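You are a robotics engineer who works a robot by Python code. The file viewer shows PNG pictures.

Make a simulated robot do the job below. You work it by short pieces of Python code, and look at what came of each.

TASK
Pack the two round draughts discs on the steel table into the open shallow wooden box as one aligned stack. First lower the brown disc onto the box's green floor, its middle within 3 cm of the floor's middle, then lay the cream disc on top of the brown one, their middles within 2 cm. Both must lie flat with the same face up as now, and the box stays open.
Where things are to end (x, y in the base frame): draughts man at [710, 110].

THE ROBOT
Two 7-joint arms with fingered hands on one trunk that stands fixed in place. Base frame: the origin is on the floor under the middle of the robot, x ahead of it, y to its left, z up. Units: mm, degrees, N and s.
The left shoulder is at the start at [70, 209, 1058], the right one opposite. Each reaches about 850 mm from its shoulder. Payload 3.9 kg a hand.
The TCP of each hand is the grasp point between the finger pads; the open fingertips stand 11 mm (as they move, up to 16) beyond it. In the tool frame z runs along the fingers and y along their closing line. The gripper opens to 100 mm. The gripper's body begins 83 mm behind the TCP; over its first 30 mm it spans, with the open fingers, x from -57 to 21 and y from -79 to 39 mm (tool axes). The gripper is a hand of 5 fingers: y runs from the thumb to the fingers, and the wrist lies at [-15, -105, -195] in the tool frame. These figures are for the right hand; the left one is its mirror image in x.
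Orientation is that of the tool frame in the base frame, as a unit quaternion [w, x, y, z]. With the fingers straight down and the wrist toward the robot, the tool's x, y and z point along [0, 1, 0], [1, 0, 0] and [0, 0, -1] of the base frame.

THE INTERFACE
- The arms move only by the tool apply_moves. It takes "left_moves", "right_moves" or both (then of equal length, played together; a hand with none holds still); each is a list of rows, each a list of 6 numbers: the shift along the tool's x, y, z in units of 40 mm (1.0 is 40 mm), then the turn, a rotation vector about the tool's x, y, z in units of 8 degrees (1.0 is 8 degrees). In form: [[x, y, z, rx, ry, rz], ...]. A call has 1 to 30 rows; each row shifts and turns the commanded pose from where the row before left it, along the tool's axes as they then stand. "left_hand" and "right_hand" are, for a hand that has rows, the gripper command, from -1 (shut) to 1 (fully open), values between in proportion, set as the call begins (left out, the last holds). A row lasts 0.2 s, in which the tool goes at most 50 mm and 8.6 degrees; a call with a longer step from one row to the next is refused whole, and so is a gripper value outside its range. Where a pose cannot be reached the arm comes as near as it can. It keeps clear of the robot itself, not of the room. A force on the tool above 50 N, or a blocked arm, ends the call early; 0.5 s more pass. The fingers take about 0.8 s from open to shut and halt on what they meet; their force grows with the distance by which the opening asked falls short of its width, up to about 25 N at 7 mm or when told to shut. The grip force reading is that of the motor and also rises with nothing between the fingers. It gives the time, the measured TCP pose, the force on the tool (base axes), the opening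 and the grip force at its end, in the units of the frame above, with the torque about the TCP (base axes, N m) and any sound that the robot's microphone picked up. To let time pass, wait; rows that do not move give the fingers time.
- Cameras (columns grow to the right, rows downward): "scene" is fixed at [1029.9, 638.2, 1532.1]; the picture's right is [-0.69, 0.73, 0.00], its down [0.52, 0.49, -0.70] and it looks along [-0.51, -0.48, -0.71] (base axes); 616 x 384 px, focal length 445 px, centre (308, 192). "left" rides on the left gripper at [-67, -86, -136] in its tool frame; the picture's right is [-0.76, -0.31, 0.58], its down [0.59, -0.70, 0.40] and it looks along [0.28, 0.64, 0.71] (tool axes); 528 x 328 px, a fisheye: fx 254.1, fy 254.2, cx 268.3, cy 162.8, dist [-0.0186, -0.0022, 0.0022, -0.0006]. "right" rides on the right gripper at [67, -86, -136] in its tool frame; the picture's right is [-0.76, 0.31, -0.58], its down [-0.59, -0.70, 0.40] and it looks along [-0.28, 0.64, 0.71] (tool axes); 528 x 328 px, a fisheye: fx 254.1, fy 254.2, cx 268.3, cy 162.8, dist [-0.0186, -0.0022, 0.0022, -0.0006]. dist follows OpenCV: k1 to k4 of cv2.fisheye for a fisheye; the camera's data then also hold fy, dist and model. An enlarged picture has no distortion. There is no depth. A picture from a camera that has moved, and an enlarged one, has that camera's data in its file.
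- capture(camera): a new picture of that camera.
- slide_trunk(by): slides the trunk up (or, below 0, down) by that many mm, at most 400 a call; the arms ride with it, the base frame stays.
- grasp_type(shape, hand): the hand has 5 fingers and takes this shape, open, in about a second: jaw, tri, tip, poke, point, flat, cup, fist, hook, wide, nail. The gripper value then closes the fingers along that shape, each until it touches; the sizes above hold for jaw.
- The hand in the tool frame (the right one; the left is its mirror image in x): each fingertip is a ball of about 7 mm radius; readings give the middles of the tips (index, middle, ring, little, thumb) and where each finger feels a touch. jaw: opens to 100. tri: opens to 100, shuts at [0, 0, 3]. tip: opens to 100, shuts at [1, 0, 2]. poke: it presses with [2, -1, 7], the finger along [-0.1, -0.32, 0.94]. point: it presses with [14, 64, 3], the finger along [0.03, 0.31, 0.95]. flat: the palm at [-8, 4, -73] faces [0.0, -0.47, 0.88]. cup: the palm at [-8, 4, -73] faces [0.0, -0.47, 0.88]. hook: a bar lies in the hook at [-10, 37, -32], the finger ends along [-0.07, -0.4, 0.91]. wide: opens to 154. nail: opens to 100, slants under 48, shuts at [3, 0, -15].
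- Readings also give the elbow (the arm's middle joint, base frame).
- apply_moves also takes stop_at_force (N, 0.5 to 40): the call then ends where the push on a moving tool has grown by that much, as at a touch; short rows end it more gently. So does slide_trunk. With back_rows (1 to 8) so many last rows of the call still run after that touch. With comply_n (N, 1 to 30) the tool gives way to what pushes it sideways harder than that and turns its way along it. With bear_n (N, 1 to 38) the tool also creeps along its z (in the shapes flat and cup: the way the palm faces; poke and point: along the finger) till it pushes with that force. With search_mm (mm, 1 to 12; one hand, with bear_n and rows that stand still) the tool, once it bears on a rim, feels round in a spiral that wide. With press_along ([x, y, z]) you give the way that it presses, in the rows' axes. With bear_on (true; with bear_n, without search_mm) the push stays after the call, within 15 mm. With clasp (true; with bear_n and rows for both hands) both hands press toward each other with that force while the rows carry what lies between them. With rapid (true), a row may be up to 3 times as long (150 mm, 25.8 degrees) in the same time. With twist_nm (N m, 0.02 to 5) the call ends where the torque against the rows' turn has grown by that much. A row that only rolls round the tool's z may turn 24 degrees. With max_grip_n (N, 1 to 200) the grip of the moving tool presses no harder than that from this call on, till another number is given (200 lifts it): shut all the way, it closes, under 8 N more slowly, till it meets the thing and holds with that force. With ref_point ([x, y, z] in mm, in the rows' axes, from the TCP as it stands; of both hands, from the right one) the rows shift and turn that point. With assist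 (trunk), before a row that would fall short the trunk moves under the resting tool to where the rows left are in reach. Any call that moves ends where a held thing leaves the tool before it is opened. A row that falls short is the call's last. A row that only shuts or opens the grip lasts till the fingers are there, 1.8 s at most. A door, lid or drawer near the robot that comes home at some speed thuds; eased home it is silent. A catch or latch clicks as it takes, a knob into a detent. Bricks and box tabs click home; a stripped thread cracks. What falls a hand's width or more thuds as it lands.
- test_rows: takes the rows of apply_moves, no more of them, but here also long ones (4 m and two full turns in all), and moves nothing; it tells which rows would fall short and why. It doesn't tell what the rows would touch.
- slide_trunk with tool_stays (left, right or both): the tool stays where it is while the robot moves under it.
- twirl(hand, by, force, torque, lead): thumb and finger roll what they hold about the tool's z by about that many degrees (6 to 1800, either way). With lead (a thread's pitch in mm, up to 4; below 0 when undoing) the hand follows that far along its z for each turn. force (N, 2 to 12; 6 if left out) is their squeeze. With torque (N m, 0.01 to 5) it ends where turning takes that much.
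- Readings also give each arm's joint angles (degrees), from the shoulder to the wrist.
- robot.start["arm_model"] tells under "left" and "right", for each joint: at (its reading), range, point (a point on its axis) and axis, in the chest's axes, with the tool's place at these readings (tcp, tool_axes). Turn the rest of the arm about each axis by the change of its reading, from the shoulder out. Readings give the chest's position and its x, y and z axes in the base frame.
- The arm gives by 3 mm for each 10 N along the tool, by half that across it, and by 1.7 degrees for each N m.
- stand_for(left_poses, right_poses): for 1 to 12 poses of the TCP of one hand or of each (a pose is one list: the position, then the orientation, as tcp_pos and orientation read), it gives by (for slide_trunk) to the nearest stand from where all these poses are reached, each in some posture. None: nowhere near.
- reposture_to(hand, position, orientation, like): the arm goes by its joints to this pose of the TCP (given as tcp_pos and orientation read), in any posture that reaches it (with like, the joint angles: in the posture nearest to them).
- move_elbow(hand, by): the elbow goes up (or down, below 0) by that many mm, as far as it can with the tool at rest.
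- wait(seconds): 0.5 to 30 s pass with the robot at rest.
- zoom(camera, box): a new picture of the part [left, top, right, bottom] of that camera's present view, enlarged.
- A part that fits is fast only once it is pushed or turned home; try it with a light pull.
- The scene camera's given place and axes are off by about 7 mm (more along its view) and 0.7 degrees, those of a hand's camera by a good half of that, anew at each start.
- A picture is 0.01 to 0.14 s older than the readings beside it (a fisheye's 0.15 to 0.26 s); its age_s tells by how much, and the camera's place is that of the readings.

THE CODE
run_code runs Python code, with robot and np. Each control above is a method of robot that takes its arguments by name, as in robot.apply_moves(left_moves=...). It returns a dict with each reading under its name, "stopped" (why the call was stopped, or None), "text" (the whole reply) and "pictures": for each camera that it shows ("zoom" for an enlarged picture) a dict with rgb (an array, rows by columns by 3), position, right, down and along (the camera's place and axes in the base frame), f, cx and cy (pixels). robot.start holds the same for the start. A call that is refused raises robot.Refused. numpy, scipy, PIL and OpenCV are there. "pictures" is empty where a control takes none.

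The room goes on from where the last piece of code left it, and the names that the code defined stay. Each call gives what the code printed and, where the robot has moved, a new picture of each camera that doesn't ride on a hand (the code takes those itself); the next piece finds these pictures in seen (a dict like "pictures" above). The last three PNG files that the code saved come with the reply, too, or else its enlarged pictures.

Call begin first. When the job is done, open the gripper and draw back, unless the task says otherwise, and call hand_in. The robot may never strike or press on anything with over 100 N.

Request:
begin()

```text
The code runs in /workdir/runs/start0.
time: 0.0
left_tcp_pos: [407.0, 440.9, 1137.6]
left_orientation: [0.0, 0.542, 0.84, 0.001]
left_contact_force: [-0.7, 0.2, 0.0]
left_moment: [-0.03, 0.03, -0.02]
left_gripper_width: 99.9
left_grasp_force: 0.1
left_shape: jaw
left_fingertips: [[-6.4, 54.9, -0.3], [11.1, 56.7, 3.9], [28.0, 58.0, 0.4], [43.2, 54.1, -21.3], [-0.5, -58.1, 2.2]]
left_joint angles: [162.7, 89.1, 66.5, 109.0, -45.6, -138.8, 89.4]
left_elbow: [92.3, 497.6, 1088.6]
right_tcp_pos: [541.6, 0.3, 1080.7]
right_orientation: [0.001, 0.542, 0.84, 0.0]
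right_contact_force: [-0.4, 0.7, -0.1]
right_moment: [0.02, -0.04, -0.05]
right_gripper_width: 99.7
right_grasp_force: 0.1
right_shape: jaw
right_fingertips: [[5.7, 55.3, 0.2], [-11.1, 57.1, 3.6], [-28.1, 57.6, 0.2], [-42.8, 53.0, -21.1], [-0.2, -58.1, 2.7]]
right_joint angles: [148.8, 25.0, 54.4, 95.8, 104.0, 61.8, -162.2]
right_elbow: [225.5, -309.2, 1283.7]
trunk travel left (down, up): [-700.0, 140.0]
chest position: [-0.3, -0.3, 1058.6]
chest axes: [[1.0, 0.0, 0.0], [0.0, 1.0, 0.0], [0.0, 0.0, 1.0]]
at 0 s; pictures: scene
```

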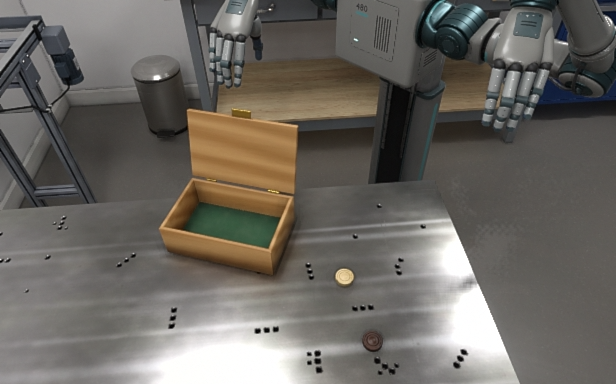

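```python
from PIL import Image
import json
print({k:v for k,v in robot.start.items() if k not in ('pictures','text')})
p=robot.start['pictures']['scene']
print({k:v for k,v in p.items() if k!='rgb'})
z1=robot.zoom(camera='scene',box=[300,240,420,370])
z2=robot.zoom(camera='scene',box=[140,95,320,290])
print({k:v for k,v in z1['pictures']['zoom'].items() if k!='rgb'}, z1['pictures']['zoom']['rgb'].shape)
print({k:v for k,v in z2['pictures']['zoom'].items() if k!='rgb'}, z2['pictures']['zoom']['rgb'].shape)
Image.fromarray(z1['pictures']['zoom']['rgb']).save('z1.png')
Image.fromarray(z2['pictures']['zoom']['rgb']).save('z2.png')
l=robot.capture(camera='left'); r=robot.capture(camera='right')
Image.fromarray(np.vstack([l['pictures']['left']['rgb'],r['pictures']['right']['rgb']])).save('lr.png')
print({k:v for k,v in l['pictures']['left'].items() if k!='rgb'})
```

```text
{'stopped': None, 'time': 0.0, 'left_tcp_pos': [407.0, 440.9, 1137.6], 'left_orientation': [0.0, 0.542, 0.84, 0.001], 'left_contact_force': [-0.7, 0.2, 0.0], 'left_moment': [-0.03, 0.03, -0.02], 'left_gripper_width': 99.9, 'left_grasp_force': 0.1, 'left_shape': 'jaw', 'left_fingertips': [[-6.4, 54.9, -0.3], [11.1, 56.7, 3.9], [28.0, 58.0, 0.4], [43.2, 54.1, -21.3], [-0.5, -58.1, 2.2]], 'left_joint angles': [162.7, 89.1, 66.5, 109.0, -45.6, -138.8, 89.4], 'left_elbow': [92.3, 497.6, 1088.6], 'right_tcp_pos': [541.6, 0.3, 1080.7], 'right_orientation': [0.001, 0.542, 0.84, 0.0], 'right_contact_force': [-0.4, 0.7, -0.1], 'right_moment': [0.02, -0.04, -0.05], 'right_gripper_width': 99.7, 'right_grasp_force': 0.1, 'right_shape': 'jaw', 'right_fingertips': [[5.7, 55.3, 0.2], [-11.1, 57.1, 3.6], [-28.1, 57.6, 0.2], [-42.8, 53.0, -21.1], [-0.2, -58.1, 2.7]], 'right_joint angles': [148.8, 25.0, 54.4, 95.8, 104.0, 61.8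, -162.2], 'right_elbow': [225.5, -309.2, 1283.7], 'trunk travel left (down, up)': [-700.0, 140.0], 'chest position': [-0.3, -0.3, 1058.6], 'chest axes': [[1.0, 0.0, 0.0], [0.0, 1.0, 0.0], [0.0, 0.0, 1.0]], 'arm_model': {'left': {'at': [162.72, 89.09, 66.52, 108.98, -45.64, -138.81, 89.4], 'range': [[-66.0, 170.0], [-23.0, 147.0], [-147.0, 147.0], [2.0, 144.0], [-164.0, 164.0], [-164.0, 164.0], [-172.0, 172.0]], 'point': [[70.0, 139.5, 0.0], [70.0, 208.7, 0.0], [70.4, 295.2, 1.3], [90.7, 496.4, 26.9], [163.6, 487.8, 111.3], [304.6, 410.1, 274.2], [334.8, 423.7, 230.3]], 'axis': [[0.0, -1.0, 0.0], [-0.9549, 0.0, 0.2971], [-0.0047, -0.9999, -0.0152], [0.7574, 0.0064, -0.6529], [-0.6159, 0.339, -0.7112], [-0.9008, -0.4167, -0.1218], [-0.5486, -0.2479, 0.7985]], 'slides': [False, False, False, False, False, False, False], 'tcp': [406.7, 439.8, 79.2], 'tool_axes': [[-0.4115, 0.9114, 0.0002], [0.9114, 0.4115, 0.0002], [0.0001, 0.0003, -1.0]]}, 'right': {'at': [148.82, 25.01, 54.45, 95.84, 103.95, 61.84, -162.18], 'range': [[-66.0, 170.0], [-23.0, 147.0], [-147.0, 147.0], [2.0, 144.0], [-164.0, 164.0], [-164.0, 164.0], [-172.0, 172.0]], 'point': [[70.0, -139.5, 0.0], [70.0, -208.8, 0.0], [110.5, -245.3, 67.0], [225.2, -308.7, 223.2], [308.4, -235.2, 236.9], [451.4, -57.4, 217.3], [481.6, -43.7, 173.4]], 'axis': [[0.0, -1.0, 0.0], [0.8556, 0.0, -0.5176], [0.4691, -0.4228, 0.7754], [-0.5688, 0.527, 0.6315], [0.6243, 0.7765, -0.0856], [-0.2564, 0.7888, -0.5586], [0.5498, 0.248, -0.7976]], 'slides': [False, False, False, False, False, False, False], 'tcp': [541.4, -0.3, 22.5], 'tool_axes': [[-0.4108, 0.9117, 0.0002], [0.9117, 0.4108, 0.0017], [0.0014, 0.0009, -1.0]]}}}
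{'position': array([1029.9,  638.2, 1532.1]), 'right': array([-0.6872,  0.7265,  0.    ]), 'down': array([ 0.5174,  0.4894, -0.702 ]), 'along': array([-0.51  , -0.4824, -0.7121]), 'f': 445.3, 'cx': 308.0, 'cy': 192.0, 'age_s': 0.064}
{'position': array([1029.9,  638.2, 1532.1]), 'right': array([-0.6872,  0.7265,  0.    ]), 'down': array([ 0.5174,  0.4894, -0.702 ]), 'along': array([-0.51  , -0.4824, -0.7121]), 'f': 1315.5, 'cx': 154.4, 'cy': -141.8, 'age_s': 0.064} (384, 616, 3)
{'position': array([1029.9,  638.2, 1532.1]), 'right': array([-0.6872,  0.7265,  0.    ]), 'down': array([ 0.5174,  0.4894, -0.702 ]), 'along': array([-0.51  , -0.4824, -0.7121]), 'f': 877.0, 'cx': 461.6, 'cy': 191.0, 'age_s': 0.064} (384, 616, 3)
{'position': array([ 356. ,  343.5, 1272.4]), 'right': array([ 0.0322, -0.8157, -0.5776]), 'down': array([-0.8832,  0.2473, -0.3985]), 'along': array([ 0.4679,  0.5229, -0.7124]), 'f': 254.1, 'cx': 268.3, 'cy': 162.8, 'fy': 254.2, 'dist': array([-0.0186, -0.0022,  0.0022, -0.0006]), 'model': 'fisheye', 'age_s': 0.159}
at 0 s; pictures: z1.png, z2.png, lr.png
```

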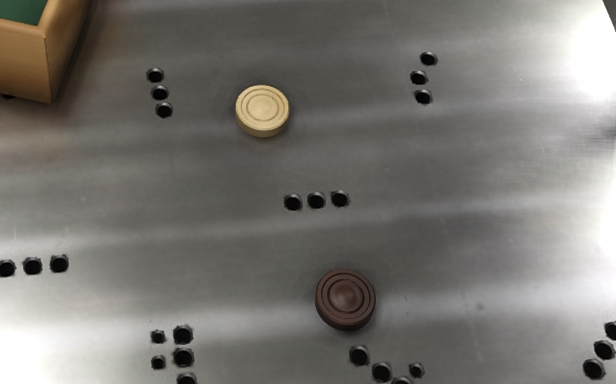

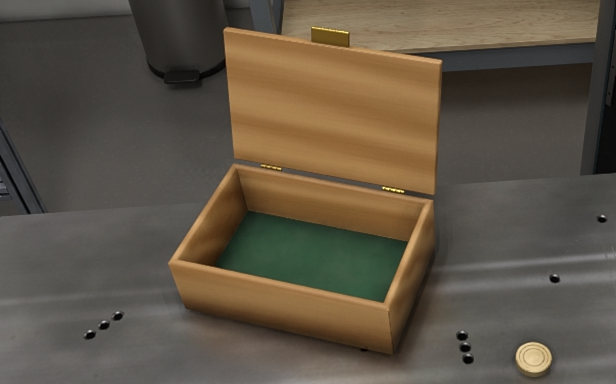

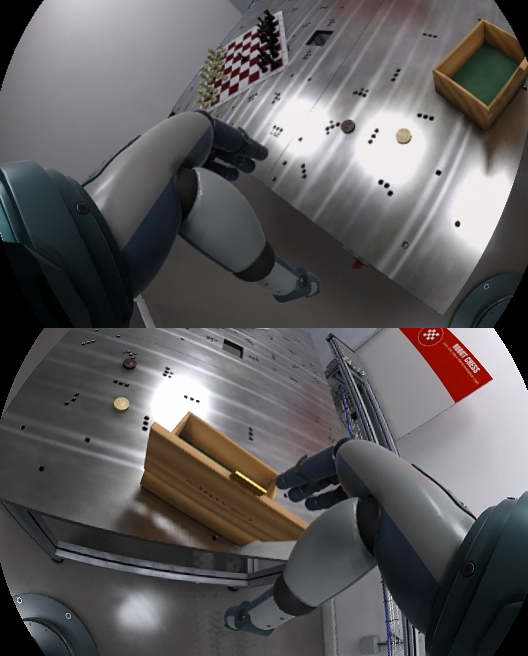

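```python
import cv2
from scipy.spatial.transform import Rotation as Rot
np.set_printoptions(precision=1,suppress=True)
def ray(p,u,v):
    if p.get('model')=='fisheye':
        K=np.array([[p['f'],0,p['cx']],[0,p['fy'],p['cy']],[0,0,1.]])
        x,y=cv2.fisheye.undistortPoints(np.array([[[u,v]]],float),K,np.array(p['dist'],float))[0,0]
    else:
        x,y=(u-p['cx'])/p['f'],(v-p['cy'])/p['f']
    d=np.array(p['right'])*x+np.array(p['down'])*y+np.array(p['along'])
    return np.array(p['position'],float),d/np.linalg.norm(d)
def proj(p,X):
    d=np.array(X,float)-p['position']
    c=np.array([d@p['right'],d@p['down'],d@p['along']])
    if p.get('model')=='fisheye':
        r=np.hypot(c[0],c[1]);th=np.arctan2(r,c[2]);k=p['dist']
        td=th*(1+k[0]*th**2+k[1]*th**4+k[2]*th**6+k[3]*th**8)
        return np.array([p['cx']+p['f']*td*c[0]/r,p['cy']+p['fy']*td*c[1]/r])
    return np.array([p['cx']+p['f']*c[0]/c[2],p['cy']+p['f']*c[1]/c[2]])
def onz(p,u,v,z):
    o,d=ray(p,u,v);return o+d*(z-o[2])/d[2]
def tri(rs):
    A=np.zeros((3,3));b=np.zeros(3)
    for o,d in rs:
        M=np.eye(3)-np.outer(d,d);A+=M;b+=M@o
    X=np.linalg.solve(A,b)
    return X,[round(float(np.linalg.norm(np.cross(X-o,d))),1) for o,d in rs]
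def zoom(cam,box,name=None):
    p=robot.zoom(camera=cam,box=[int(b) for b in box])['pictures']['zoom']
    if name: Image.fromarray(p['rgb']).save(name)
    return p
def cap(cam,name=None):
    p=robot.capture(camera=cam)['pictures'][cam]
    if name: Image.fromarray(p['rgb']).save(name)
    return p
Z1=z1['pictures']['zoom'];Z2=z2['pictures']['zoom'];L0=l['pictures']['left'];R0=r['pictures']['right']
print('cream',tri([ray(Z1,262,106),ray(L0,403.5,135),ray(R0,121.5,403-328)]))
print('brown',tri([ray(Z1,345.5,295),ray(L0,348,126),ray(R0,129,363-328)]))
ZL=zoom('left',[325,90,435,160],'a.png')
ZL2=zoom('left',[420,10,528,140],'b.png')
ZR=zoom('right',[85,20,205,100],'c.png')
```

```text
cream (array([630.9, 348.5, 805.2]), [6.7, 2.0, 4.9])
brown (array([696.1, 468. , 803.1]), [6.3, 3.0, 3.6])
at 0 s; pictures: a.png, b.png, c.png
```

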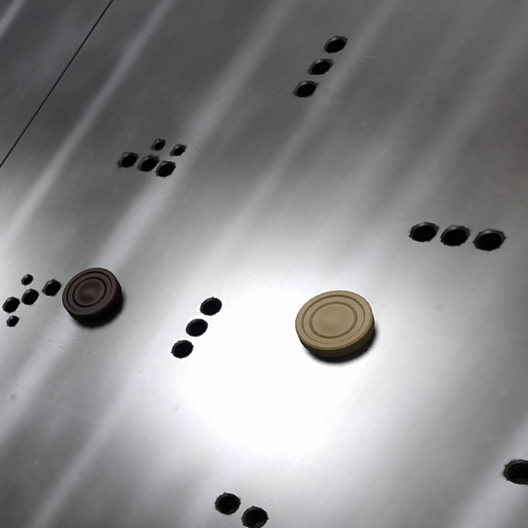

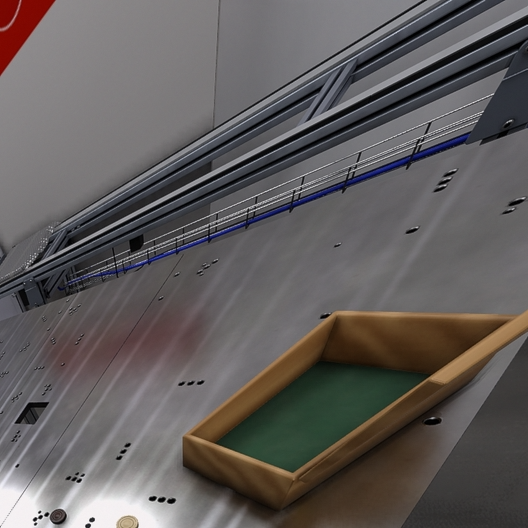

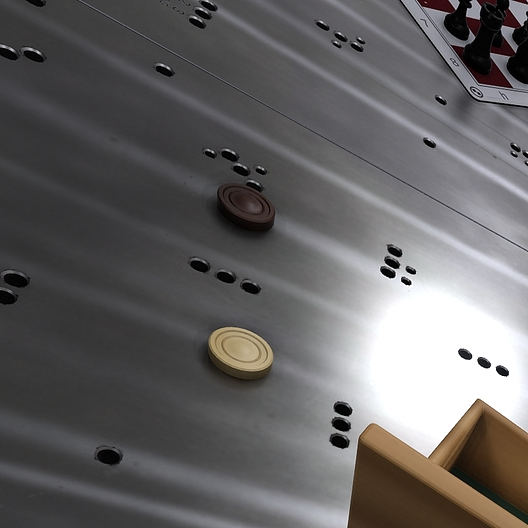

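```python
print('cream',tri([ray(Z1,262,106),ray(ZL,335,320),ray(ZR,240.5,347.5)]))
print('brown',tri([ray(Z1,345.5,295),ray(ZL,91.5,291),ray(ZR,246.5,203)]))
print('hole mid',tri([ray(Z1,316.5,200),ray(ZL,196.5,327),ray(ZR,226,275.5)]))
print('hole mid2',tri([ray(Z1,160,92),ray(ZL,455,236),ray(ZR,341.5,424)]))
# box corners
for n,a,b in [('front-left(+y) top',(389,305),(184,435)),('front -y top',(170,263),(333,312)),('back +y top',(433,201),(293,477)),('floor back..',None,None)]:
    if a: print(n,tri([ray(Z2,*a),ray(ZL2,*b)]))
for n,a in [('fl',(389,305)),('fr',(170,263)),('bl',(433,201)),('br',(235,165))]:
    print(n,onz(Z2,*a,870))
print('dia',np.linalg.norm(onz(Z1,236,106,805)-onz(Z1,289,106,805)),np.linalg.norm(onz(Z1,315,295,805)-onz(Z1,376,295,805)))
print('lid',tri([ray(Z2,441,61),ray(ZR,370,425)]))
print('corner',tri([ray(Z2,389,305),ray(ZR,480,400),ray(ZL2,184,435)]))
```

```text
cream (array([630.4, 348.5, 804.8]), [6.4, 1.9, 4.8])
brown (array([696.9, 467.7, 803.7]), [7.0, 2.9, 4.4])
hole mid (array([655.7, 414.2, 795.2]), [7.0, 2.1, 5.2])
hole mid2 (array([664.1, 287.8, 795.6]), [6.9, 1.0, 6.0])
front-left(+y) top (array([714. , 243.5, 874.4]), [2.3, 2.3])
front -y top (array([824.7,  49.6, 871.9]), [1.6, 1.6])
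back +y top (array([589.5, 176.8, 874.5]), [3.6, 3.6])
fl [711.9 243.5 870. ]
fr [824.3  50.  870. ]
bl [587. 178. 870.]
br [696.8 -17.5 870. ]
dia 34.695583736416246 35.67161097238194
lid (array([ 550.3,  149. , 1016.5]), [5.9, 5.9])
corner (array([717. , 239.7, 871.5]), [6.4, 6.6, 1.2])
at 0 s; pictures: none, as the robot has not moved
```

```python
S=dict(robot.start)
def upd(r):
    global S
    S.update({k:v for k,v in r.items() if k!='pictures'});return r
def Rq(q): return Rot.from_quat([q[1],q[2],q[3],q[0]])
def qR(R):
    q=R.as_quat();return [float(q[3]),float(q[0]),float(q[1]),float(q[2])]
def down(yaw):
    a=np.radians(yaw);y=np.array([np.cos(a),np.sin(a),0]);z=np.array([0,0,-1.]);x=np.cross(y,z)
    return Rot.from_matrix(np.array([x,y,z]).T)
def pose(h): return np.array(S[h+'_tcp_pos'],float),Rq(S[h+'_orientation'])
def rows_to(p0,R0_,p1,R1,step=30,astep=6):
    p1=np.array(p1,float);rv=(R0_.inv()*R1).as_rotvec()
    n=int(max(1,np.ceil(np.linalg.norm(p1-p0)/step),np.ceil(np.degrees(np.linalg.norm(rv))/astep)))
    rows=[];R=R0_
    for i in range(n):
        d=R.inv().apply((p1-p0)/n)
        rows.append([float(v) for v in list(d/40)+list(np.degrees(rv/n)/8)])
        R=R*Rot.from_rotvec(rv/n)
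    return rows
def show(h='left'):
    p,R=pose(h);m=R.as_matrix()
    print(h,'t',S['time'],'stop',S['stopped'],'pos',p,'yaw %.1f'%np.degrees(np.arctan2(m[1,1],m[0,1])),'z',np.round(m[:,2],3).tolist(),'F',S[h+'_contact_force'],'w',S[h+'_gripper_width'],'g',S[h+'_grasp_force'],'elb',S[h+'_elbow'],'j',S[h+'_joint angles'],'chest',S['chest position'])
def go(h,p1,R1=None,step=30,astep=6,**kw):
    p0,R0_=pose(h)
    if R1 is None:R1=R0_
    rows=rows_to(p0,R0_,p1,R1,step,astep)
    for i in range(0,len(rows),30):
        r=upd(robot.apply_moves(**{h+'_moves':rows[i:i+30]},**kw))
        if r['stopped']:break
    show(h);return r
def grip(h,v,n=1,**kw):
    return upd(robot.apply_moves(**{h+'_moves':[[0]*6]*n,h+'_hand':v},**kw))
for sh in ['tri','tip','nail']:
    upd(robot.grasp_type(shape=sh,hand='left'))
    for v in [0.1,-0.1,-0.35]:
        r=grip('left',v)
        print(sh,v,r['left_gripper_width'],r['left_fingertips'])
print(r['text'])
p0,Rl=pose('left')
for tgt,yaw in [((697,468,805),20),((630,348,805),0),((706,113,812),-60),((706,113,812),-70),((706,113,812),-80),((706,113,920),-70)]:
    print(tgt,yaw,robot.stand_for(left_poses=[list(tgt)+qR(down(yaw))])['text'])
```

```text
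tri 0.1 51.4 [[-8.8, 30.5, 4.4], [8.6, 30.8, 3.1], [24.1, -17.4, -42.7], [33.3, -17.0, -49.8], [0.0, -29.0, 3.1]]
tri -0.1 42.6 [[-9.7, 27.9, 4.2], [9.0, 28.4, 3.5], [23.1, -15.4, -40.7], [33.6, -15.8, -49.5], [-0.2, -28.8, 1.8]]
tri -0.35 32.9 [[-7.5, 23.2, 3.5], [9.1, 22.7, 3.4], [24.5, -17.5, -40.2], [33.6, -15.8, -49.3], [-0.1, -22.6, 2.6]]
tip 0.1 55.3 [[0.3, 32.0, 3.8], [7.8, -12.2, -33.1], [24.5, -17.1, -42.1], [32.8, -15.8, -48.9], [-0.2, -34.7, 3.3]]
tip -0.1 51.3 [[-0.3, 29.4, 4.1], [9.7, -12.3, -32.0], [23.5, -16.7, -40.6], [32.8, -15.8, -48.9], [0.5, -31.0, 2.9]]
tip -0.35 29.1 [[-0.8, 24.2, 4.2], [9.7, -12.3, -32.0], [23.5, -16.7, -40.6], [32.8, -15.8, -48.9], [0.6, -24.0, 3.2]]
nail 0.1 55.4 [[-0.2, 35.8, -8.1], [9.7, -12.3, -32.0], [23.5, -16.7, -40.6], [32.8, -15.8, -48.9], [0.0, -35.4, -9.1]]
nail -0.1 44.7 [[-0.7, 29.9, -13.0], [9.7, -12.3, -32.0], [24.0, -17.1, -41.4], [32.8, -15.8, -48.9], [0.2, -29.0, -13.6]]
nail -0.35 32.5 [[-2.3, 23.4, -14.3], [9.0, -10.8, -32.9], [24.0, -17.1, -41.4], [34.1, -15.5, -49.3], [-2.5, -24.9, -15.5]]
time: 17.6
left_tcp_pos: [407.0, 440.9, 1137.6]
left_orientation: [0.0, 0.542, 0.84, 0.001]
left_contact_force: [0.8, -0.5, -1.0]
left_mean force: [-0.05, -0.22, 0.15]
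left_moment: [-0.02, 0.0, -0.05]
left_gripper_width: 32.5
left_grasp_force: 0.0
left_shape: nail
left_fingertips: [[-2.3, 23.4, -14.3], [9.0, -10.8, -32.9], [24.0, -17.1, -41.4], [34.1, -15.5, -49.3], [-2.5, -24.9, -15.5]]
left_joint angles: [162.7, 89.1, 66.5, 109.0, -45.6, -138.8, 89.4]
left_elbow: [92.3, 497.6, 1088.6]
right_tcp_pos: [541.5, 0.3, 1080.7]
right_orientation: [0.001, 0.542, 0.84, 0.0]
right_contact_force: [-0.3, -0.1, 0.6]
right_mean force: [0.16, -0.19, -0.08]
right_moment: [0.01, 0.0, 0.0]
right_gripper_width: 99.7
right_grasp_force: 0.1
right_shape: jaw
right_fingertips: [[5.7, 55.3, 0.2], [-11.1, 57.1, 3.6], [-28.1, 57.6, 0.2], [-42.8, 53.0, -21.1], [-0.2, -58.1, 2.7]]
right_joint angles: [148.8, 25.0, 54.4, 95.8, 104.0, 61.8, -162.2]
right_elbow: [225.5, -309.2, 1283.7]
left joints allow a turn about the tool's z of: [120.0, -30.0]
trunk travel left (down, up): [-700.0, 140.0]
chest position: [-0.3, -0.3, 1058.6]
chest axes: [[1.0, 0.0, 0.0], [0.0, 1.0, 0.0], [0.0, 0.0, 1.0]]
(697, 468, 805) 20 by: 0.0
(630, 348, 805) 0 by: 0.0
(706, 113, 812) -60 by: None
(706, 113, 812) -70 by: None
(706, 113, 812) -80 by: None
(706, 113, 920) -70 by: None
at 18 s; pictures: scene
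```

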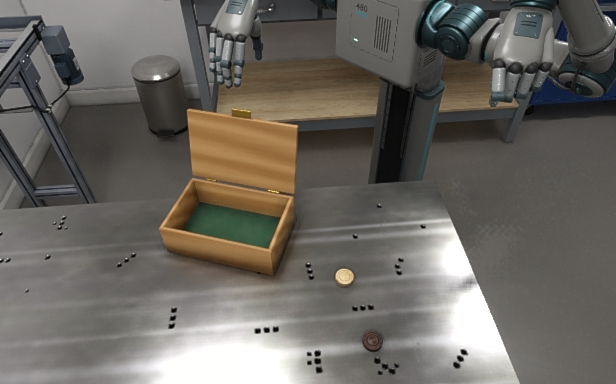

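```python
from scipy.optimize import least_squares
AM=robot.start['arm_model']
def fk(h,q,chest=np.array([0,0,1058.6]),full=False):
    m=AM[h];R=np.eye(3);t=np.zeros(3);pts=[]
    for i in range(7):
        p=np.array(m['point'][i]);a=np.array(m['axis'][i]);a=a/np.linalg.norm(a)
        pts.append(R@p+t+chest)
        Ri=Rot.from_rotvec(a*np.radians(q[i]-m['at'][i])).as_matrix()
        t=R@(p-Ri@p)+t;R=R@Ri
    P=R@np.array(m['tcp'])+t+chest;T=R@np.array(m['tool_axes']).T
    return (P,T,np.array(pts)) if full else (P,T)
def ik(h,P,R,q0,chest=np.array([0,0,1058.6]),w=0.01):
    rg=np.array(AM[h]['range']);Rm=R.as_matrix();q0=np.clip(q0,rg[:,0]+3.1,rg[:,1]-3.1)
    def f(q):
        p,T=fk(h,q,chest)
        return np.r_[p-P,Rot.from_matrix(T@Rm.T).as_rotvec()*300,w*(q-q0)]
    s=least_squares(f,q0,bounds=(rg[:,0]+3,rg[:,1]-3),max_nfev=80)
    return s.x,np.linalg.norm(s.fun[:6])
q0=np.array(S['left_joint angles'])
for yaw in [20,0,-20,-30,-40,-50,-60,-70]:
    q,e=ik('left',np.array([706,113,812.]),down(yaw),q0)
    P,T,pts=fk('left',q,full=True)
    print(yaw,q,round(e,1),pts[3],pts[5],pts[6],robot.stand_for(left_poses=[[706,113,812]+qR(down(yaw))])['text'])
for yaw in [0,20,40,60,80]:
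    print('right',yaw,robot.stand_for(right_poses=[[706,113,812]+qR(down(yaw))])['text'])
p0,Rl=pose('left')
rv=np.degrees((Rl.inv()*down(-60)).as_rotvec())/8
print(robot.test_rows(left_moves=[list(Rl.inv().apply(np.array([706,113,812])-p0)/40)+list(rv)])['text'])
```

```text
20 [101.7  21.4  61.9  69.8 -89.9 -69.8  98.2] 0.0 [ 344.9  289.6 1101.2] [ 602.    91.1 1007. ] [633.1 102.4 963.1] by: 0.0
0 [101.5  27.2  62.8  72.7 -90.2 -55.5  71.8] 0.0 [ 335.7  316.8 1098.9] [ 600.8  128.  1007. ] [633.9 127.9 963.1] by: 0.0
-20 [ 97.3  31.2  69.2  70.1 -80.3 -48.1  37. ] 0.0 [ 330.1  334.2 1081.1] [ 612.2  163.1 1007. ] [643.3 151.7 963.1] by: 0.0
-30 [ 95.7  31.4  71.   66.6 -69.6 -47.1  17.1] 0.0 [ 330.3  334.9 1075. ] [ 622.3  178.6 1007. ] [651.  162.  963.1] by: 0.0
-40 [ 93.8  30.6  73.5  61.7 -57.9 -49.6  -2. ] 0.0 [ 332.5  330.8 1067.5] [ 635.   192.1 1007. ] [660.4 170.8 963.1] by: 0.0
-50 [ 88.2  29.1  83.3  55.1 -52.6 -58.3 -16.3] 0.0 [ 336.   322.9 1047. ] [ 649.8  203.2 1007. ] [671.1 177.9 963.1] by: 0.0
-60 [ 87.5  25.1  84.2  46.2 -41.8 -66.  -30.7] 0.0 [ 343.1  304.2 1043.7] [ 666.3  211.6 1007. ] [682.9 182.9 963.1] by: None
-70 [ 84.2  18.6  93.2  33.1 -39.  -78.9 -41.1] 0.0 [ 351.3  272.4 1031.8] [ 684.  217. 1007.] [695.4 185.9 963.1] by: None
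right 0 by: None
right 20 by: None
right 40 by: None
right 60 by: None
right 80 by: None
every row is in reach
left fingertips at the last pose, as now bent (base frame): [[715.0, 90.0, 826.0], [708.0, 125.0, 845.0], [718.0, 138.0, 853.0], [727.0, 142.0, 861.0], [691.0, 131.0, 828.0]]
at 18 s; pictures: scene
```

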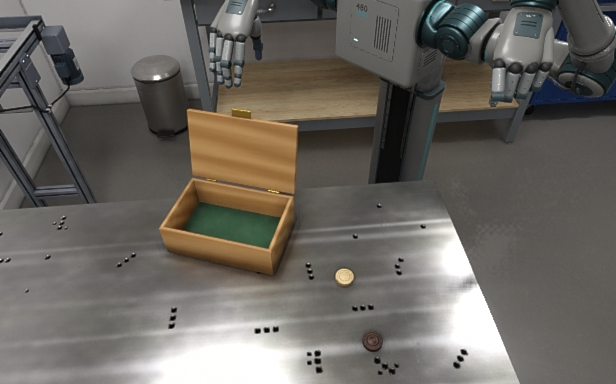

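```python
def test(h,wps):
    p0,R0_=pose(h);rows=[]
    for p1,R1 in wps:
        rows+=rows_to(p0,R0_,p1,R1,step=400,astep=60);p0,R0_=np.array(p1,float),R1
    return robot.test_rows(**{h+'_moves':rows})['text']
for yaw in [-65,-70,-75]:
    print(yaw,test('left',[((690,460,930),down(15)),((690,460,806),down(15)),((690,400,930),down(0)),((700,260,930),down(yaw)),((706,113,930),down(yaw)),((706,113,812),down(yaw))]).split('\n')[0])
upd(robot.grasp_type(shape='tri',hand='left'))
grip('left',0.25)
go('left',(690,465,930),down(15))
A=cap('left','a.png')
print(proj(A,(697,468,804)),proj(A,(630,348,804)),S['left_fingertips'])
```

```text
-65 every row is in reach
-70 every row is in reach
-75 left hand would fall short: row 5, 6 (row 5: the arm is stretched; short by 13.0 mm and 8.0 degrees; another posture of the arm reaches the last pose; with assist the robot looks for a place from which the rows are in reach)
left t 22.9 stop None pos [690.5 462.2 929.8] yaw 15.1 z [0.0, -0.003, -1.0] F [0.6, 0.0, -0.6] w 61.0 g 0.2 elb [247.0, 430.5, 1126.7] j [114.6, 54.7, 59.6, 59.8, -68.0, -62.6, 37.4] chest [0.4, 0.7, 1059.9]
[330.1 234.4] [453.1 258.3] [[-7.3, 38.7, 4.6], [9.1, 38.4, 3.0], [23.1, -16.9, -40.6], [33.6, -14.9, -48.9], [0.6, -39.2, 3.5]]
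at 23 s; pictures: scene, a.png
```

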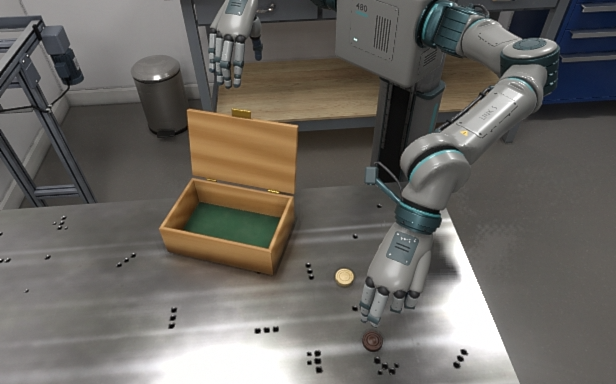

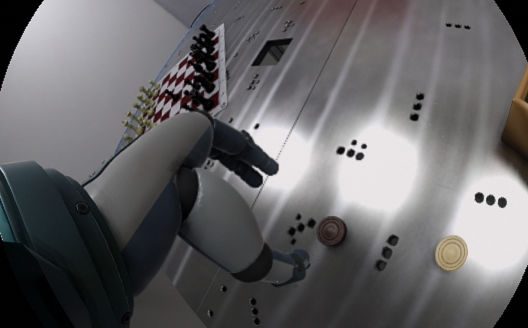

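```python
ZS=zoom('scene',[330,130,490,360],'a.png')
B1=zoom('left',[300,200,364,264],'b.png')
C1=zoom('left',[420,221,484,285],'c.png')
print(proj(ZS,A['position']),A['position'])
p,R=pose('left')
for t in S['left_fingertips']: print(proj(ZS,p+R.apply(t)),proj(A,p+R.apply(t)))
print(proj(ZS,p+R.apply([15,-105,-195])))
```

```text
[236.3  91.8] [ 624.4  376.1 1065.4]
[227.3 310.4] [265.4 165.7]
[244.5 317.2] [248.7 177.3]
[288.3 249.6] [208.  235.4]
[300.3 250.9] [185.3 237.3]
[267.4 248.5] [292.5 261.9]
[344.2  59. ]
at 23 s; pictures: a.png, b.png, c.png
```

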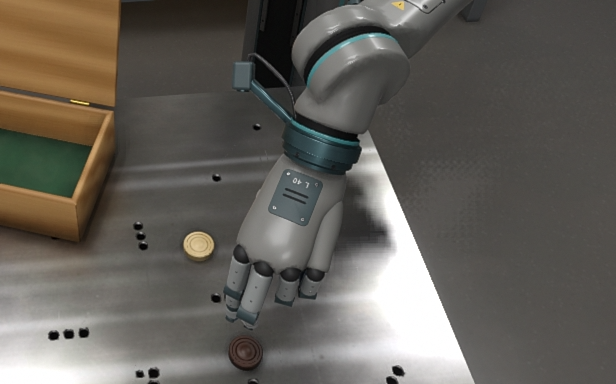

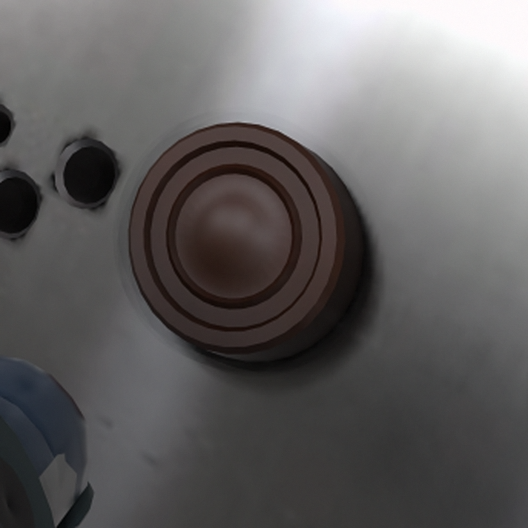

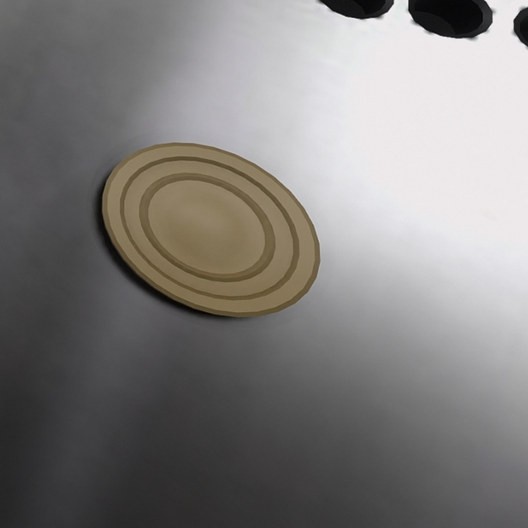

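```python
print('brown',tri([ray(B1,235,237),ray(ZL,91.5,291),ray(ZR,246.5,203)]), onz(B1,235,237,804))
print('cream',tri([ray(C1,208,228),ray(ZL,335,320),ray(ZR,240.5,347.5)]), onz(C1,208,228,804))
print('dia',np.linalg.norm(onz(B1,236,122,804)-onz(B1,234,352,804)),np.linalg.norm(onz(C1,102,200,804)-onz(C1,319,260,804)))
b=onz(B1,235,237,804)
go('left',(b[0],b[1],855),down(15))
A=cap('left','a.png')
u,v=proj(A,b)
B2=zoom('left',[u-70,v-70,u+70,v+70],'b.png')
print(proj(B2,b))
u,v=proj(A,(630,348,804));print(u,v)
```

```text
brown (array([700.8, 466.6, 801.1]), [0.9, 1.5, 0.8]) [700.4 466.5 804. ]
cream (array([634.9, 347.3, 800.5]), [0.5, 1.4, 1.0]) [635.1 348.  804. ]
dia 34.14265351359768 34.341288090429224
left t 24.1 stop None pos [701.1 466.4 856.4] yaw 14.8 z [-0.001, -0.002, -1.0] F [-0.2, 0.2, -0.7] w 61.0 g 0.0 elb [259.5, 424.9, 1098.2] j [106.3, 52.8, 58.7, 56.4, -69.4, -52.5, 33.6] chest [-0.6, -0.4, 1057.3]
[241.1 232.9]
468.43493113374063 261.43256274089197
at 24 s; pictures: scene, a.png, b.png
```

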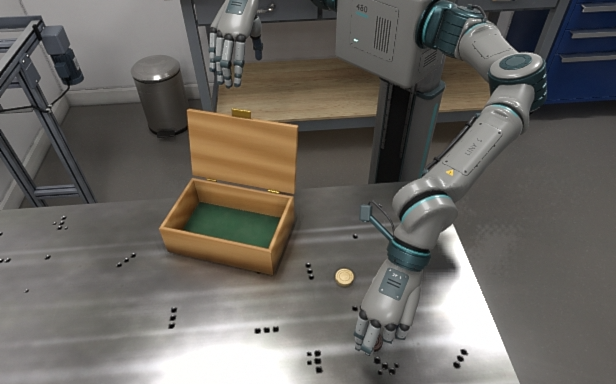

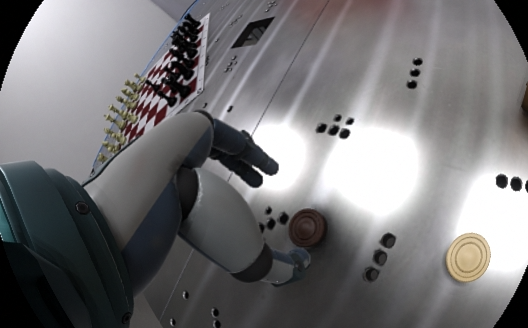

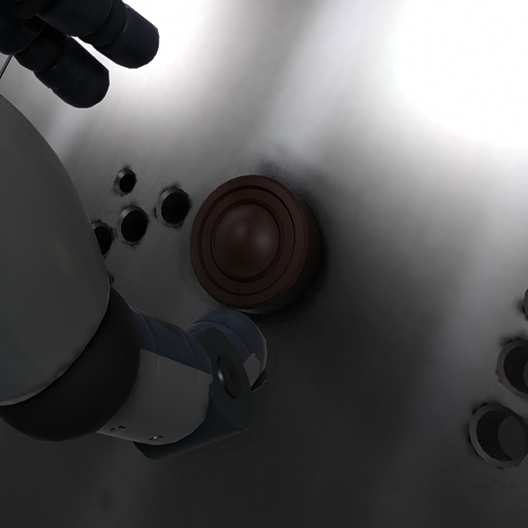

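```python
X,e=tri([ray(B1,235,237),ray(B2,246,242),ray(ZL,91.5,291),ray(ZR,246.5,203)]);print(X,e,tri([ray(B1,235,237),ray(B2,246,242)]))
print(tri([ray(C1,208,228),ray(A,468.5,258),ray(ZL,335,320),ray(ZR,240.5,347.5)]))
grip('left',0.1,n=3)
print(S['left_fingertips'],S['left_gripper_width'])
go('left',(700.8,466.8,822),down(15),step=15)
go('left',(700.8,466.8,795),down(15),step=2,stop_at_force=2.5)
print(S['text'])
A=cap('left')
u,v=proj(A,X)
B3=zoom('left',[u-70,v-70,u+70,v+70],'b.png')
ZS=zoom('scene',[335,305,415,365],'a.png')
```

```text
[700.  466.3 801.8] [1.3, 1.5, 1.3, 1.2] (array([703.7, 471.9, 789.5]), [1.0, 1.0])
(array([633.9, 347.1, 801.7]), [1.5, 1.6, 1.1, 1.3])
[[-7.0, 34.9, 4.0], [9.3, 34.9, 2.7], [24.3, -17.3, -41.4], [32.8, -16.4, -49.4], [0.2, -34.4, 2.1]] 57.4
left t 26.4 stop None pos [699.6 468.3 820.6] yaw 14.8 z [-0.001, -0.002, -1.0] F [0.2, 0.1, -0.3] w 57.4 g 0.0 elb [263.7, 421.5, 1086.9] j [103.1, 52.4, 57.0, 56.0, -70.3, -47.3, 32.9] chest [-0.1, -0.2, 1057.3]
left t 28.3 stop stopped in row 7 (left hand): the force on the tool changed by as much as was asked; the commanded pose now lies on the row's line, as far along as the tool got pos [699.6 466.9 812.2] yaw 15.1 z [-0.005, 0.004, -1.0] F [0.7, 0.2, 0.1] w 49.8 g 8.3 elb [269.1, 417.0, 1082.8] j [102.4, 51.5, 56.1, 55.3, -70.6, -46.5, 33.5] chest [-0.5, -0.4, 1057.2]
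time: 28.3
left_tcp_pos: [699.6, 466.9, 812.2]
left_orientation: [-0.003, 0.608, 0.794, 0.0]
left_contact_force: [0.7, 0.2, 0.1]
left_moment: [0.01, 0.0, 0.01]
left_gripper_width: 49.8
left_grasp_force: 8.3
left_shape: tri
left_fingertips: [[-8.0, 28.4, 4.1], [9.0, 28.5, 3.2], [22.2, -17.1, -43.7], [32.1, -17.4, -51.7], [-0.6, -25.9, 1.9]]
left_joint angles: [102.4, 51.5, 56.1, 55.3, -70.6, -46.5, 33.5]
left_elbow: [269.1, 417.0, 1082.8]
right_tcp_pos: [541.4, 0.2, 1080.8]
right_orientation: [0.001, 0.542, 0.84, 0.0]
right_contact_force: [0.8, -0.5, 0.6]
right_moment: [0.04, 0.01, -0.03]
right_gripper_width: 99.7
right_grasp_force: 0.1
right_shape: jaw
right_fingertips: [[5.7, 55.3, 0.2], [-11.1, 57.1, 3.6], [-28.1, 57.6, 0.2], [-42.8, 53.0, -21.1], [-0.2, -58.1, 2.7]]
right_joint angles: [148.9, 25.0, 54.5, 95.7, 104.0, 62.1, -162.4]
right_elbow: [226.8, -306.0, 1282.4]
left joints allow a turn about the tool's z of: [30.0, -70.0]
trunk travel left (down, up): [-699.0, 141.0]
chest position: [-0.5, -0.4, 1057.2]
chest axes: [[1.0, 0.0, 0.0002], [0.0, 1.0, 0.0001], [-0.0002, -0.0001, 1.0]]
stopped in row 7 (left hand): the force on the tool changed by as much as was asked; the commanded pose now lies on the row's line, as far along as the tool got
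at 28 s; pictures: scene, b.png, a.png
```

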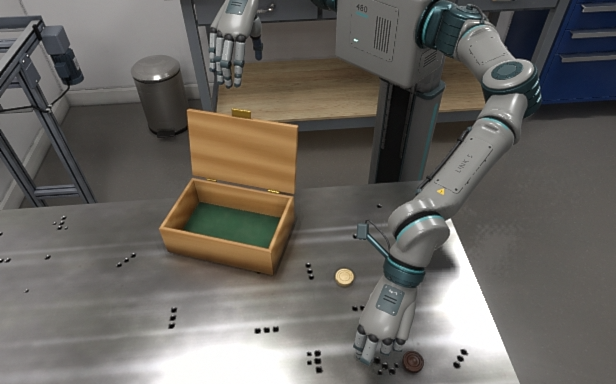

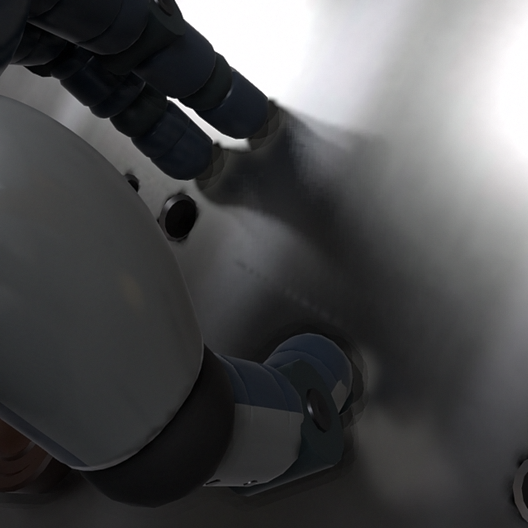

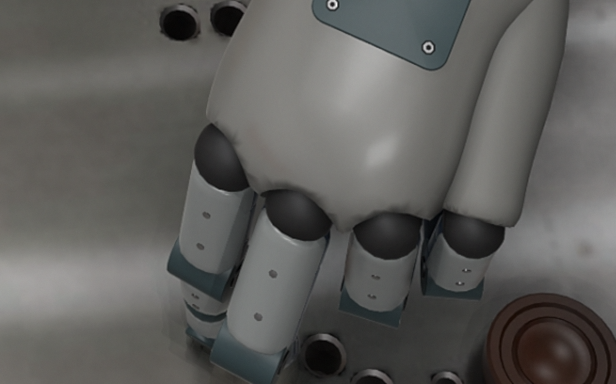

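```python
print('hole',tri([ray(B1,88,173),ray(B2,174,206),ray(B3,178,215)]))
print('hole+ZL',tri([ray(B1,88,173),ray(B2,174,206),ray(B3,178,215),ray(ZL,51,288),ray(ZR,255,186)]))
print('old disc in B3',proj(B3,X))
p,R=pose('left')
for t in S['left_fingertips']: print(p+R.apply(t),proj(B3,p+R.apply(t)))
print('new',onz(ZS,550,355,804),'old',onz(Z1,345.5,295,804))
for z in (795,801,805,810): print(z,onz(B1,235,237,z),onz(B2,246,242,z),'hole',onz(B2,174,206,z),onz(B3,178,215,z),onz(B1,88,173,z))
r=upd(robot.wait(seconds=0.5));print(r['text'])
im=B3['rgb'].astype(float);Image.fromarray((255*(im/255)**0.5).astype('uint8')).save('b.png')
Image.fromarray(A['rgb']).resize((1056,656)).save('a.png')
```

```text
hole (array([720.2, 493.9, 790.1]), [1.1, 1.0, 1.0])
hole+ZL (array([720. , 493.1, 791.6]), [0.8, 1.3, 1.2, 0.9, 2.2])
old disc in B3 [257.8 244.3]
[729.1 466.6 808. ] [225.3 114.6]
[724.8 483.  808.9] [166.3 155.8]
[677.5 483.7 856.1] [ -2.7 324.7]
[674.7 493.2 864.1] [-85.4 349. ]
[674.7 459.6 810.4] [279.9 351.7]
new [675.4 544.2 804. ] old [692.5 473.1 804. ]
795 [703.  469.6 795. ] [700.8 469.7 795. ] hole [717.4 490.2 795. ] [717.1 491.3 795. ] [719.7 491.8 795. ]
801 [701.3 467.5 801. ] [698.7 467.  801. ] hole [714.8 486.9 801. ] [713.8 486.9 801. ] [717.6 489.2 801. ]
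805 [700.1 466.1 805. ] [697.4 465.1 805. ] hole [713.1 484.6 805. ] [711.6 484.  805. ] [716.2 487.5 805. ]
810 [698.7 464.4 810. ] [695.7 462.8 810. ] hole [711.  481.8 810. ] [708.9 480.3 810. ] [714.4 485.4 810. ]
time: 28.9
left_tcp_pos: [699.6, 467.0, 812.4]
left_orientation: [-0.002, 0.608, 0.794, 0.0]
left_contact_force: [0.3, 0.1, 0.6]
left_mean force: [0.01, 0.1, 0.69]
left_moment: [0.0, 0.02, 0.01]
left_gripper_width: 56.2
left_grasp_force: 0.1
left_shape: tri
left_fingertips: [[-8.0, 34.8, 3.7], [9.1, 34.1, 3.8], [23.7, -16.3, -42.2], [33.1, -16.7, -50.9], [-0.6, -34.3, 2.8]]
left_touch: [-, -, -, -, [-4.2, -37.1, 12.0]]
left_joint angles: [102.4, 51.5, 56.1, 55.3, -70.6, -46.5, 33.6]
left_elbow: [269.1, 417.0, 1082.8]
right_tcp_pos: [541.4, 0.2, 1080.8]
right_orientation: [0.001, 0.542, 0.84, 0.0]
right_contact_force: [0.5, -0.3, 0.6]
right_mean force: [-0.13, -0.32, -0.27]
right_moment: [-0.05, 0.01, 0.02]
right_gripper_width: 99.7
right_grasp_force: 0.1
right_shape: jaw
right_fingertips: [[5.7, 55.3, 0.2], [-11.1, 57.1, 3.6], [-28.1, 57.6, 0.2], [-42.8, 53.0, -21.1], [-0.2, -58.1, 2.7]]
right_joint angles: [148.9, 25.0, 54.5, 95.7, 104.0, 62.0, -162.4]
right_elbow: [226.8, -306.0, 1282.4]
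trunk travel left (down, up): [-699.0, 141.0]
chest position: [-0.4, -0.4, 1057.3]
chest axes: [[1.0, 0.0, 0.0002], [0.0, 1.0, 0.0001], [-0.0002, -0.0001, 1.0]]
at 29 s; pictures: scene, b.png, a.png
```

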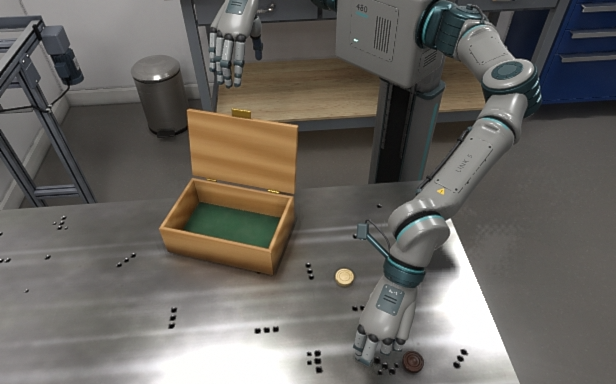

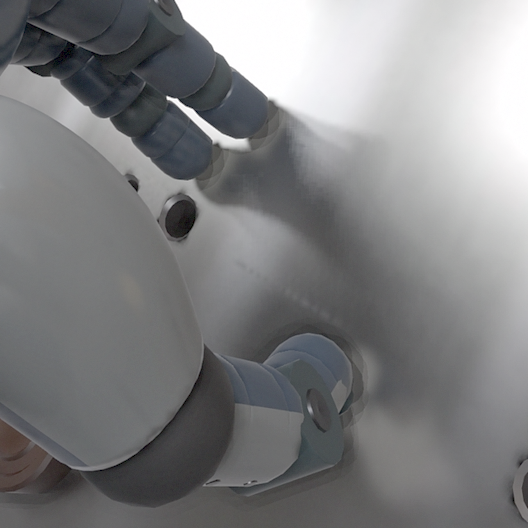

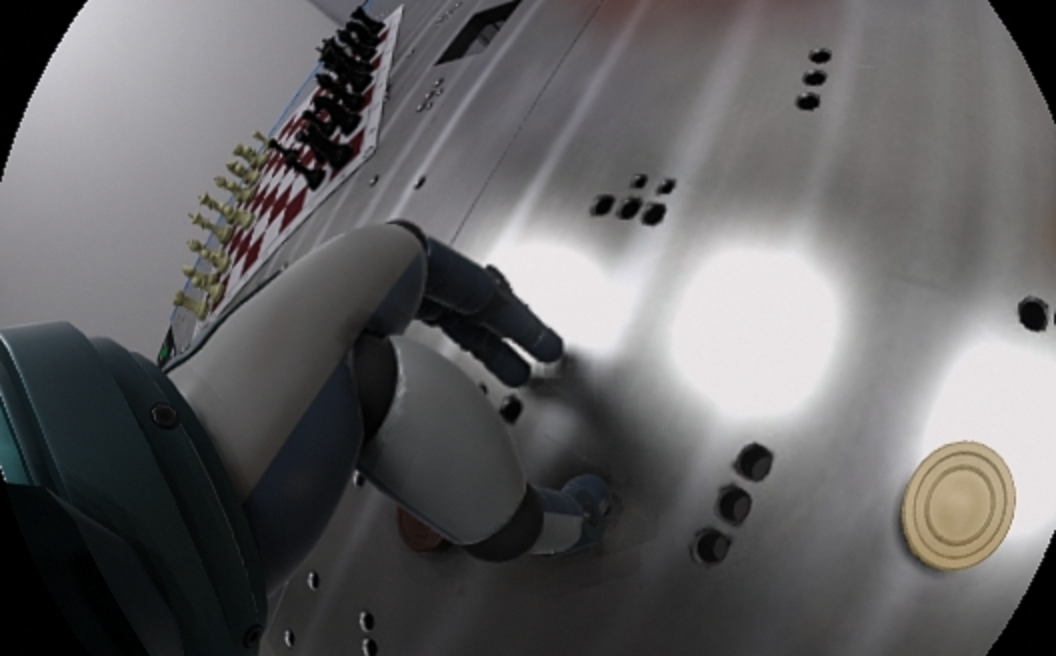

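```python
def fing(h='left'):
    t=np.array(S[h+'_fingertips']);print('  t',S['time'],'z',S[h+'_tcp_pos'][2],'w',S[h+'_gripper_width'],'g',S[h+'_grasp_force'],'F',S[h+'_contact_force'],t[[0,1,4]].tolist(),'touch',LAST.get(h+'_touch'))
LAST={}
def upd(r):
    global S,LAST
    LAST=r
    S.update({k:v for k,v in r.items() if k!='pictures'});return r
go('left',(699.6,467,822),down(15),step=3);fing()
upd(robot.wait(seconds=0.5));fing()
go('left',(699.6,467,806),down(15),step=1,stop_at_force=2);fing()
for i in range(2):
    upd(robot.wait(seconds=0.5));fing()
go('left',(699.6,467,825),down(15),step=4);fing()
```

```text
left t 30.0 stop None pos [698.6 468.1 820.8] yaw 15.3 z [0.002, -0.004, -1.0] F [0.1, -0.1, 0.3] w 55.7 g 0.1 elb [268.3, 420.4, 1088.6] j [103.5, 52.2, 56.1, 56.0, -70.2, -47.1, 33.5] chest [-0.4, -0.3, 1057.3]
  t 30.0 z 820.8 w 55.7 g 0.1 F [0.1, -0.1, 0.3] [[-8.0, 34.8, 3.7], [9.1, 34.1, 3.8], [-0.2, -35.6, 3.5]] touch None
  t 30.5 z 820.8 w 55.7 g 0.0 F [-0.1, 0.9, -0.6] [[-8.0, 34.8, 3.7], [9.1, 34.1, 3.8], [-0.2, -35.6, 3.5]] touch None
left t 33.3 stop stopped in row 12 (left hand): the force on the tool changed by as much as was asked; the commanded pose now lies on the row's line, as far along as the tool got pos [700.  466.4 812.4] yaw 14.7 z [0.007, 0.002, -1.0] F [-1.8, -0.3, 1.0] w 55.8 g 0.1 elb [265.9, 421.6, 1083.7] j [102.8, 52.0, 55.6, 56.1, -70.7, -45.3, 33.0] chest [-0.4, -0.3, 1057.2]
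  t 33.3 z 812.4 w 55.8 g 0.1 F [-1.8, -0.3, 1.0] [[-8.0, 34.8, 3.7], [9.1, 34.1, 3.8], [-0.2, -35.7, 2.8]] touch None
  t 33.9 z 812.4 w 55.8 g 0.1 F [-0.8, 0.6, -0.2] [[-8.0, 34.8, 3.7], [9.1, 34.1, 3.8], [-0.2, -35.7, 2.8]] touch None
  t 34.4 z 812.4 w 55.8 g 0.0 F [0.5, 0.1, 0.0] [[-8.0, 34.8, 3.7], [9.1, 34.1, 3.8], [-0.2, -35.7, 2.8]] touch None
left t 35.4 stop None pos [697.7 468.2 826.2] yaw 15.0 z [-0.004, 0.005, -1.0] F [0.0, -0.7, 0.0] w 55.8 g 0.0 elb [261.7, 422.8, 1088.7] j [104.5, 51.9, 55.3, 56.1, -69.8, -47.8, 33.6] chest [-0.4, -0.4, 1057.3]
  t 35.4 z 826.2 w 55.8 g 0.0 F [0.0, -0.7, 0.0] [[-8.0, 34.8, 3.7], [9.1, 34.1, 3.8], [-0.2, -35.7, 2.8]] touch None
at 35 s; pictures: scene
```

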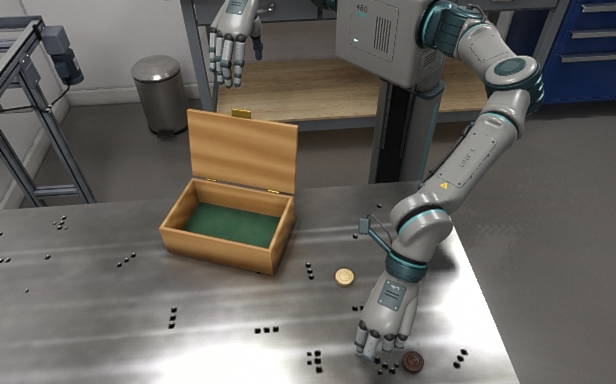

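```python
from scipy.ndimage import map_coordinates,gaussian_filter
def projN(p,Xs):
    d=Xs-p['position'];c=np.stack([d@p['right'],d@p['down'],d@p['along']],-1)
    return np.stack([p['cx']+p['f']*c[...,0]/c[...,2],p['cy']+p['f']*c[...,1]/c[...,2]],-1)
def findc(p,X,rmin,rmax,win=10):
    g=gaussian_filter(np.log(p['rgb'].astype(float).mean(2)+8),1.0)
    rr=np.arange(rmin,rmax,0.25);aa=np.linspace(0,2*np.pi,48,endpoint=False)
    off=np.stack([rr[:,None]*np.cos(aa),rr[:,None]*np.sin(aa),0*rr[:,None]*aa],-1)
    def sc(c):
        uv=projN(p,c+off);v=map_coordinates(g,[uv[...,1],uv[...,0]],order=1,mode='nearest')
        d=np.diff(v,axis=0);d=np.tanh(d/0.08)
        return (d.mean(1)**2).sum()
    c=np.array(X,float)
    for w,st in [(win,0.8),(1,0.2)]:
        cs=[c+[a,b,0] for a in np.arange(-w,w+.01,st) for b in np.arange(-w,w+.01,st)]
        s=[sc(k) for k in cs];c=cs[int(np.argmax(s))]
    return c,proj(p,c),max(s)
def look(X,half=34,cam='left'):
    A=cap(cam);u,v=proj(A,X)
    if not(half<u<528-half and half<v<328-half): return None
    return zoom(cam,[u-half,v-half,u+half,v+half])
feats={'cream':(np.array([633,346,809.]),6,18.5,10),'brown':(np.array([682,537,809.]),6,18.5,12)}
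OBS=[]
def observe():
    ims=[]
    for n,(X,r0,r1,w) in feats.items():
        p=look(X,36)
        if p is None: continue
        c,uv,s=findc(p,X,r0,r1,w);OBS.append((n,p,uv,s));print(n,c,uv,round(s,1))
        im=p['rgb'].copy();cv2.drawMarker(im,(int(uv[0]),int(uv[1])),(0,255,0),0,20,2);ims.append(cv2.resize(im,(264,264)))
    return ims
go('left',(699,467,890),down(15),step=20)
IM=observe()
for P,yaw in [((680,535,880),30),((630,480,870),55),((630,390,870),20),((630,380,880),-35),((600,450,900),-30)]:
    go('left',P,down(yaw));IM+=observe()
while len(IM)%4: IM.append(np.zeros((264,264,3),'uint8'))
Image.fromarray(np.vstack([np.hstack(IM[i:i+4]) for i in range(0,len(IM),4)])).save('a.png')
```

```text
left t 36.7 stop None pos [699.7 466.3 888.7] yaw 15.3 z [0.002, -0.004, -1.0] F [0.1, -0.1, 0.0] w 55.8 g 0.2 elb [257.4, 422.4, 1113.0] j [111.2, 52.0, 55.3, 56.1, -65.9, -55.2, 33.7] chest [-0.4, -0.2, 1057.3]
cream [633.2 349.4 809. ] [175.  219.9] 8.7
brown [684.  530.8 809. ] [303.5 225.9] 1.1
left t 37.7 stop None pos [679.4 535.4 879.7] yaw 29.6 z [-0.003, -0.005, -1.0] F [-0.4, -0.1, 0.7] w 55.8 g 0.0 elb [253.3, 424.6, 1109.2] j [112.3, 53.5, 51.1, 52.0, -68.8, -57.3, 44.8] chest [0.0, -0.0, 1052.7]
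brown [679.6 535.4 809. ] [259.3 269. ] 7.5
left t 39.1 stop None pos [629.7 479.6 870.1] yaw 55.4 z [-0.004, 0.008, -1.0] F [0.4, 0.0, -0.3] w 55.8 g 0.1 elb [231.9, 433.7, 1141.6] j [124.8, 55.1, 39.4, 77.6, -83.2, -75.4, 100.9] chest [0.7, -0.6, 1056.9]
cream [631.6 351.8 809. ] [153.8 192.8] 8.5
brown [675.  525.2 809. ] [304.5 336.6] 1.8
left t 40.7 stop None pos [630.6 389.4 871.9] yaw 19.7 z [0.006, -0.002, -1.0] F [-0.2, 0.8, -0.7] w 55.8 g 0.0 elb [208.8, 453.0, 1127.8] j [125.9, 62.3, 44.9, 90.4, -87.4, -60.0, 69.0] chest [-0.6, -0.4, 1058.0]
cream [630.6 345.4 809. ] [250.7 262.1] 6.8
brown [690.2 548.2 809. ] [255.9 225.2] 0.4
left t 43.3 stop None pos [632.4 380.6 877.2] yaw -34.8 z [-0.004, -0.0, -1.0] F [-0.4, -1.1, 0.0] w 55.8 g 0.1 elb [217.0, 454.3, 1102.2] j [111.8, 63.1, 60.8, 71.4, -39.0, -62.4, -21.1] chest [-0.5, -0.5, 1058.0]
cream [629.4 347.4 809. ] [266.9 270.6] 6.6
left t 44.3 stop None pos [598.9 450.1 900.9] yaw -30.2 z [-0.001, -0.003, -1.0] F [0.2, -0.2, -0.2] w 55.8 g 0.0 elb [182.7, 475.5, 1098.1] j [116.3, 71.6, 61.4, 71.4, -39.9, -69.2, -19.8] chest [-0.2, -1.0, 1055.6]
cream [625.6 351.4 809. ] [268.6 319.8] 7.6
brown [685.6 547.4 809. ] [249.8 279.8] 0.4
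at 44 s; pictures: scene, a.png
```

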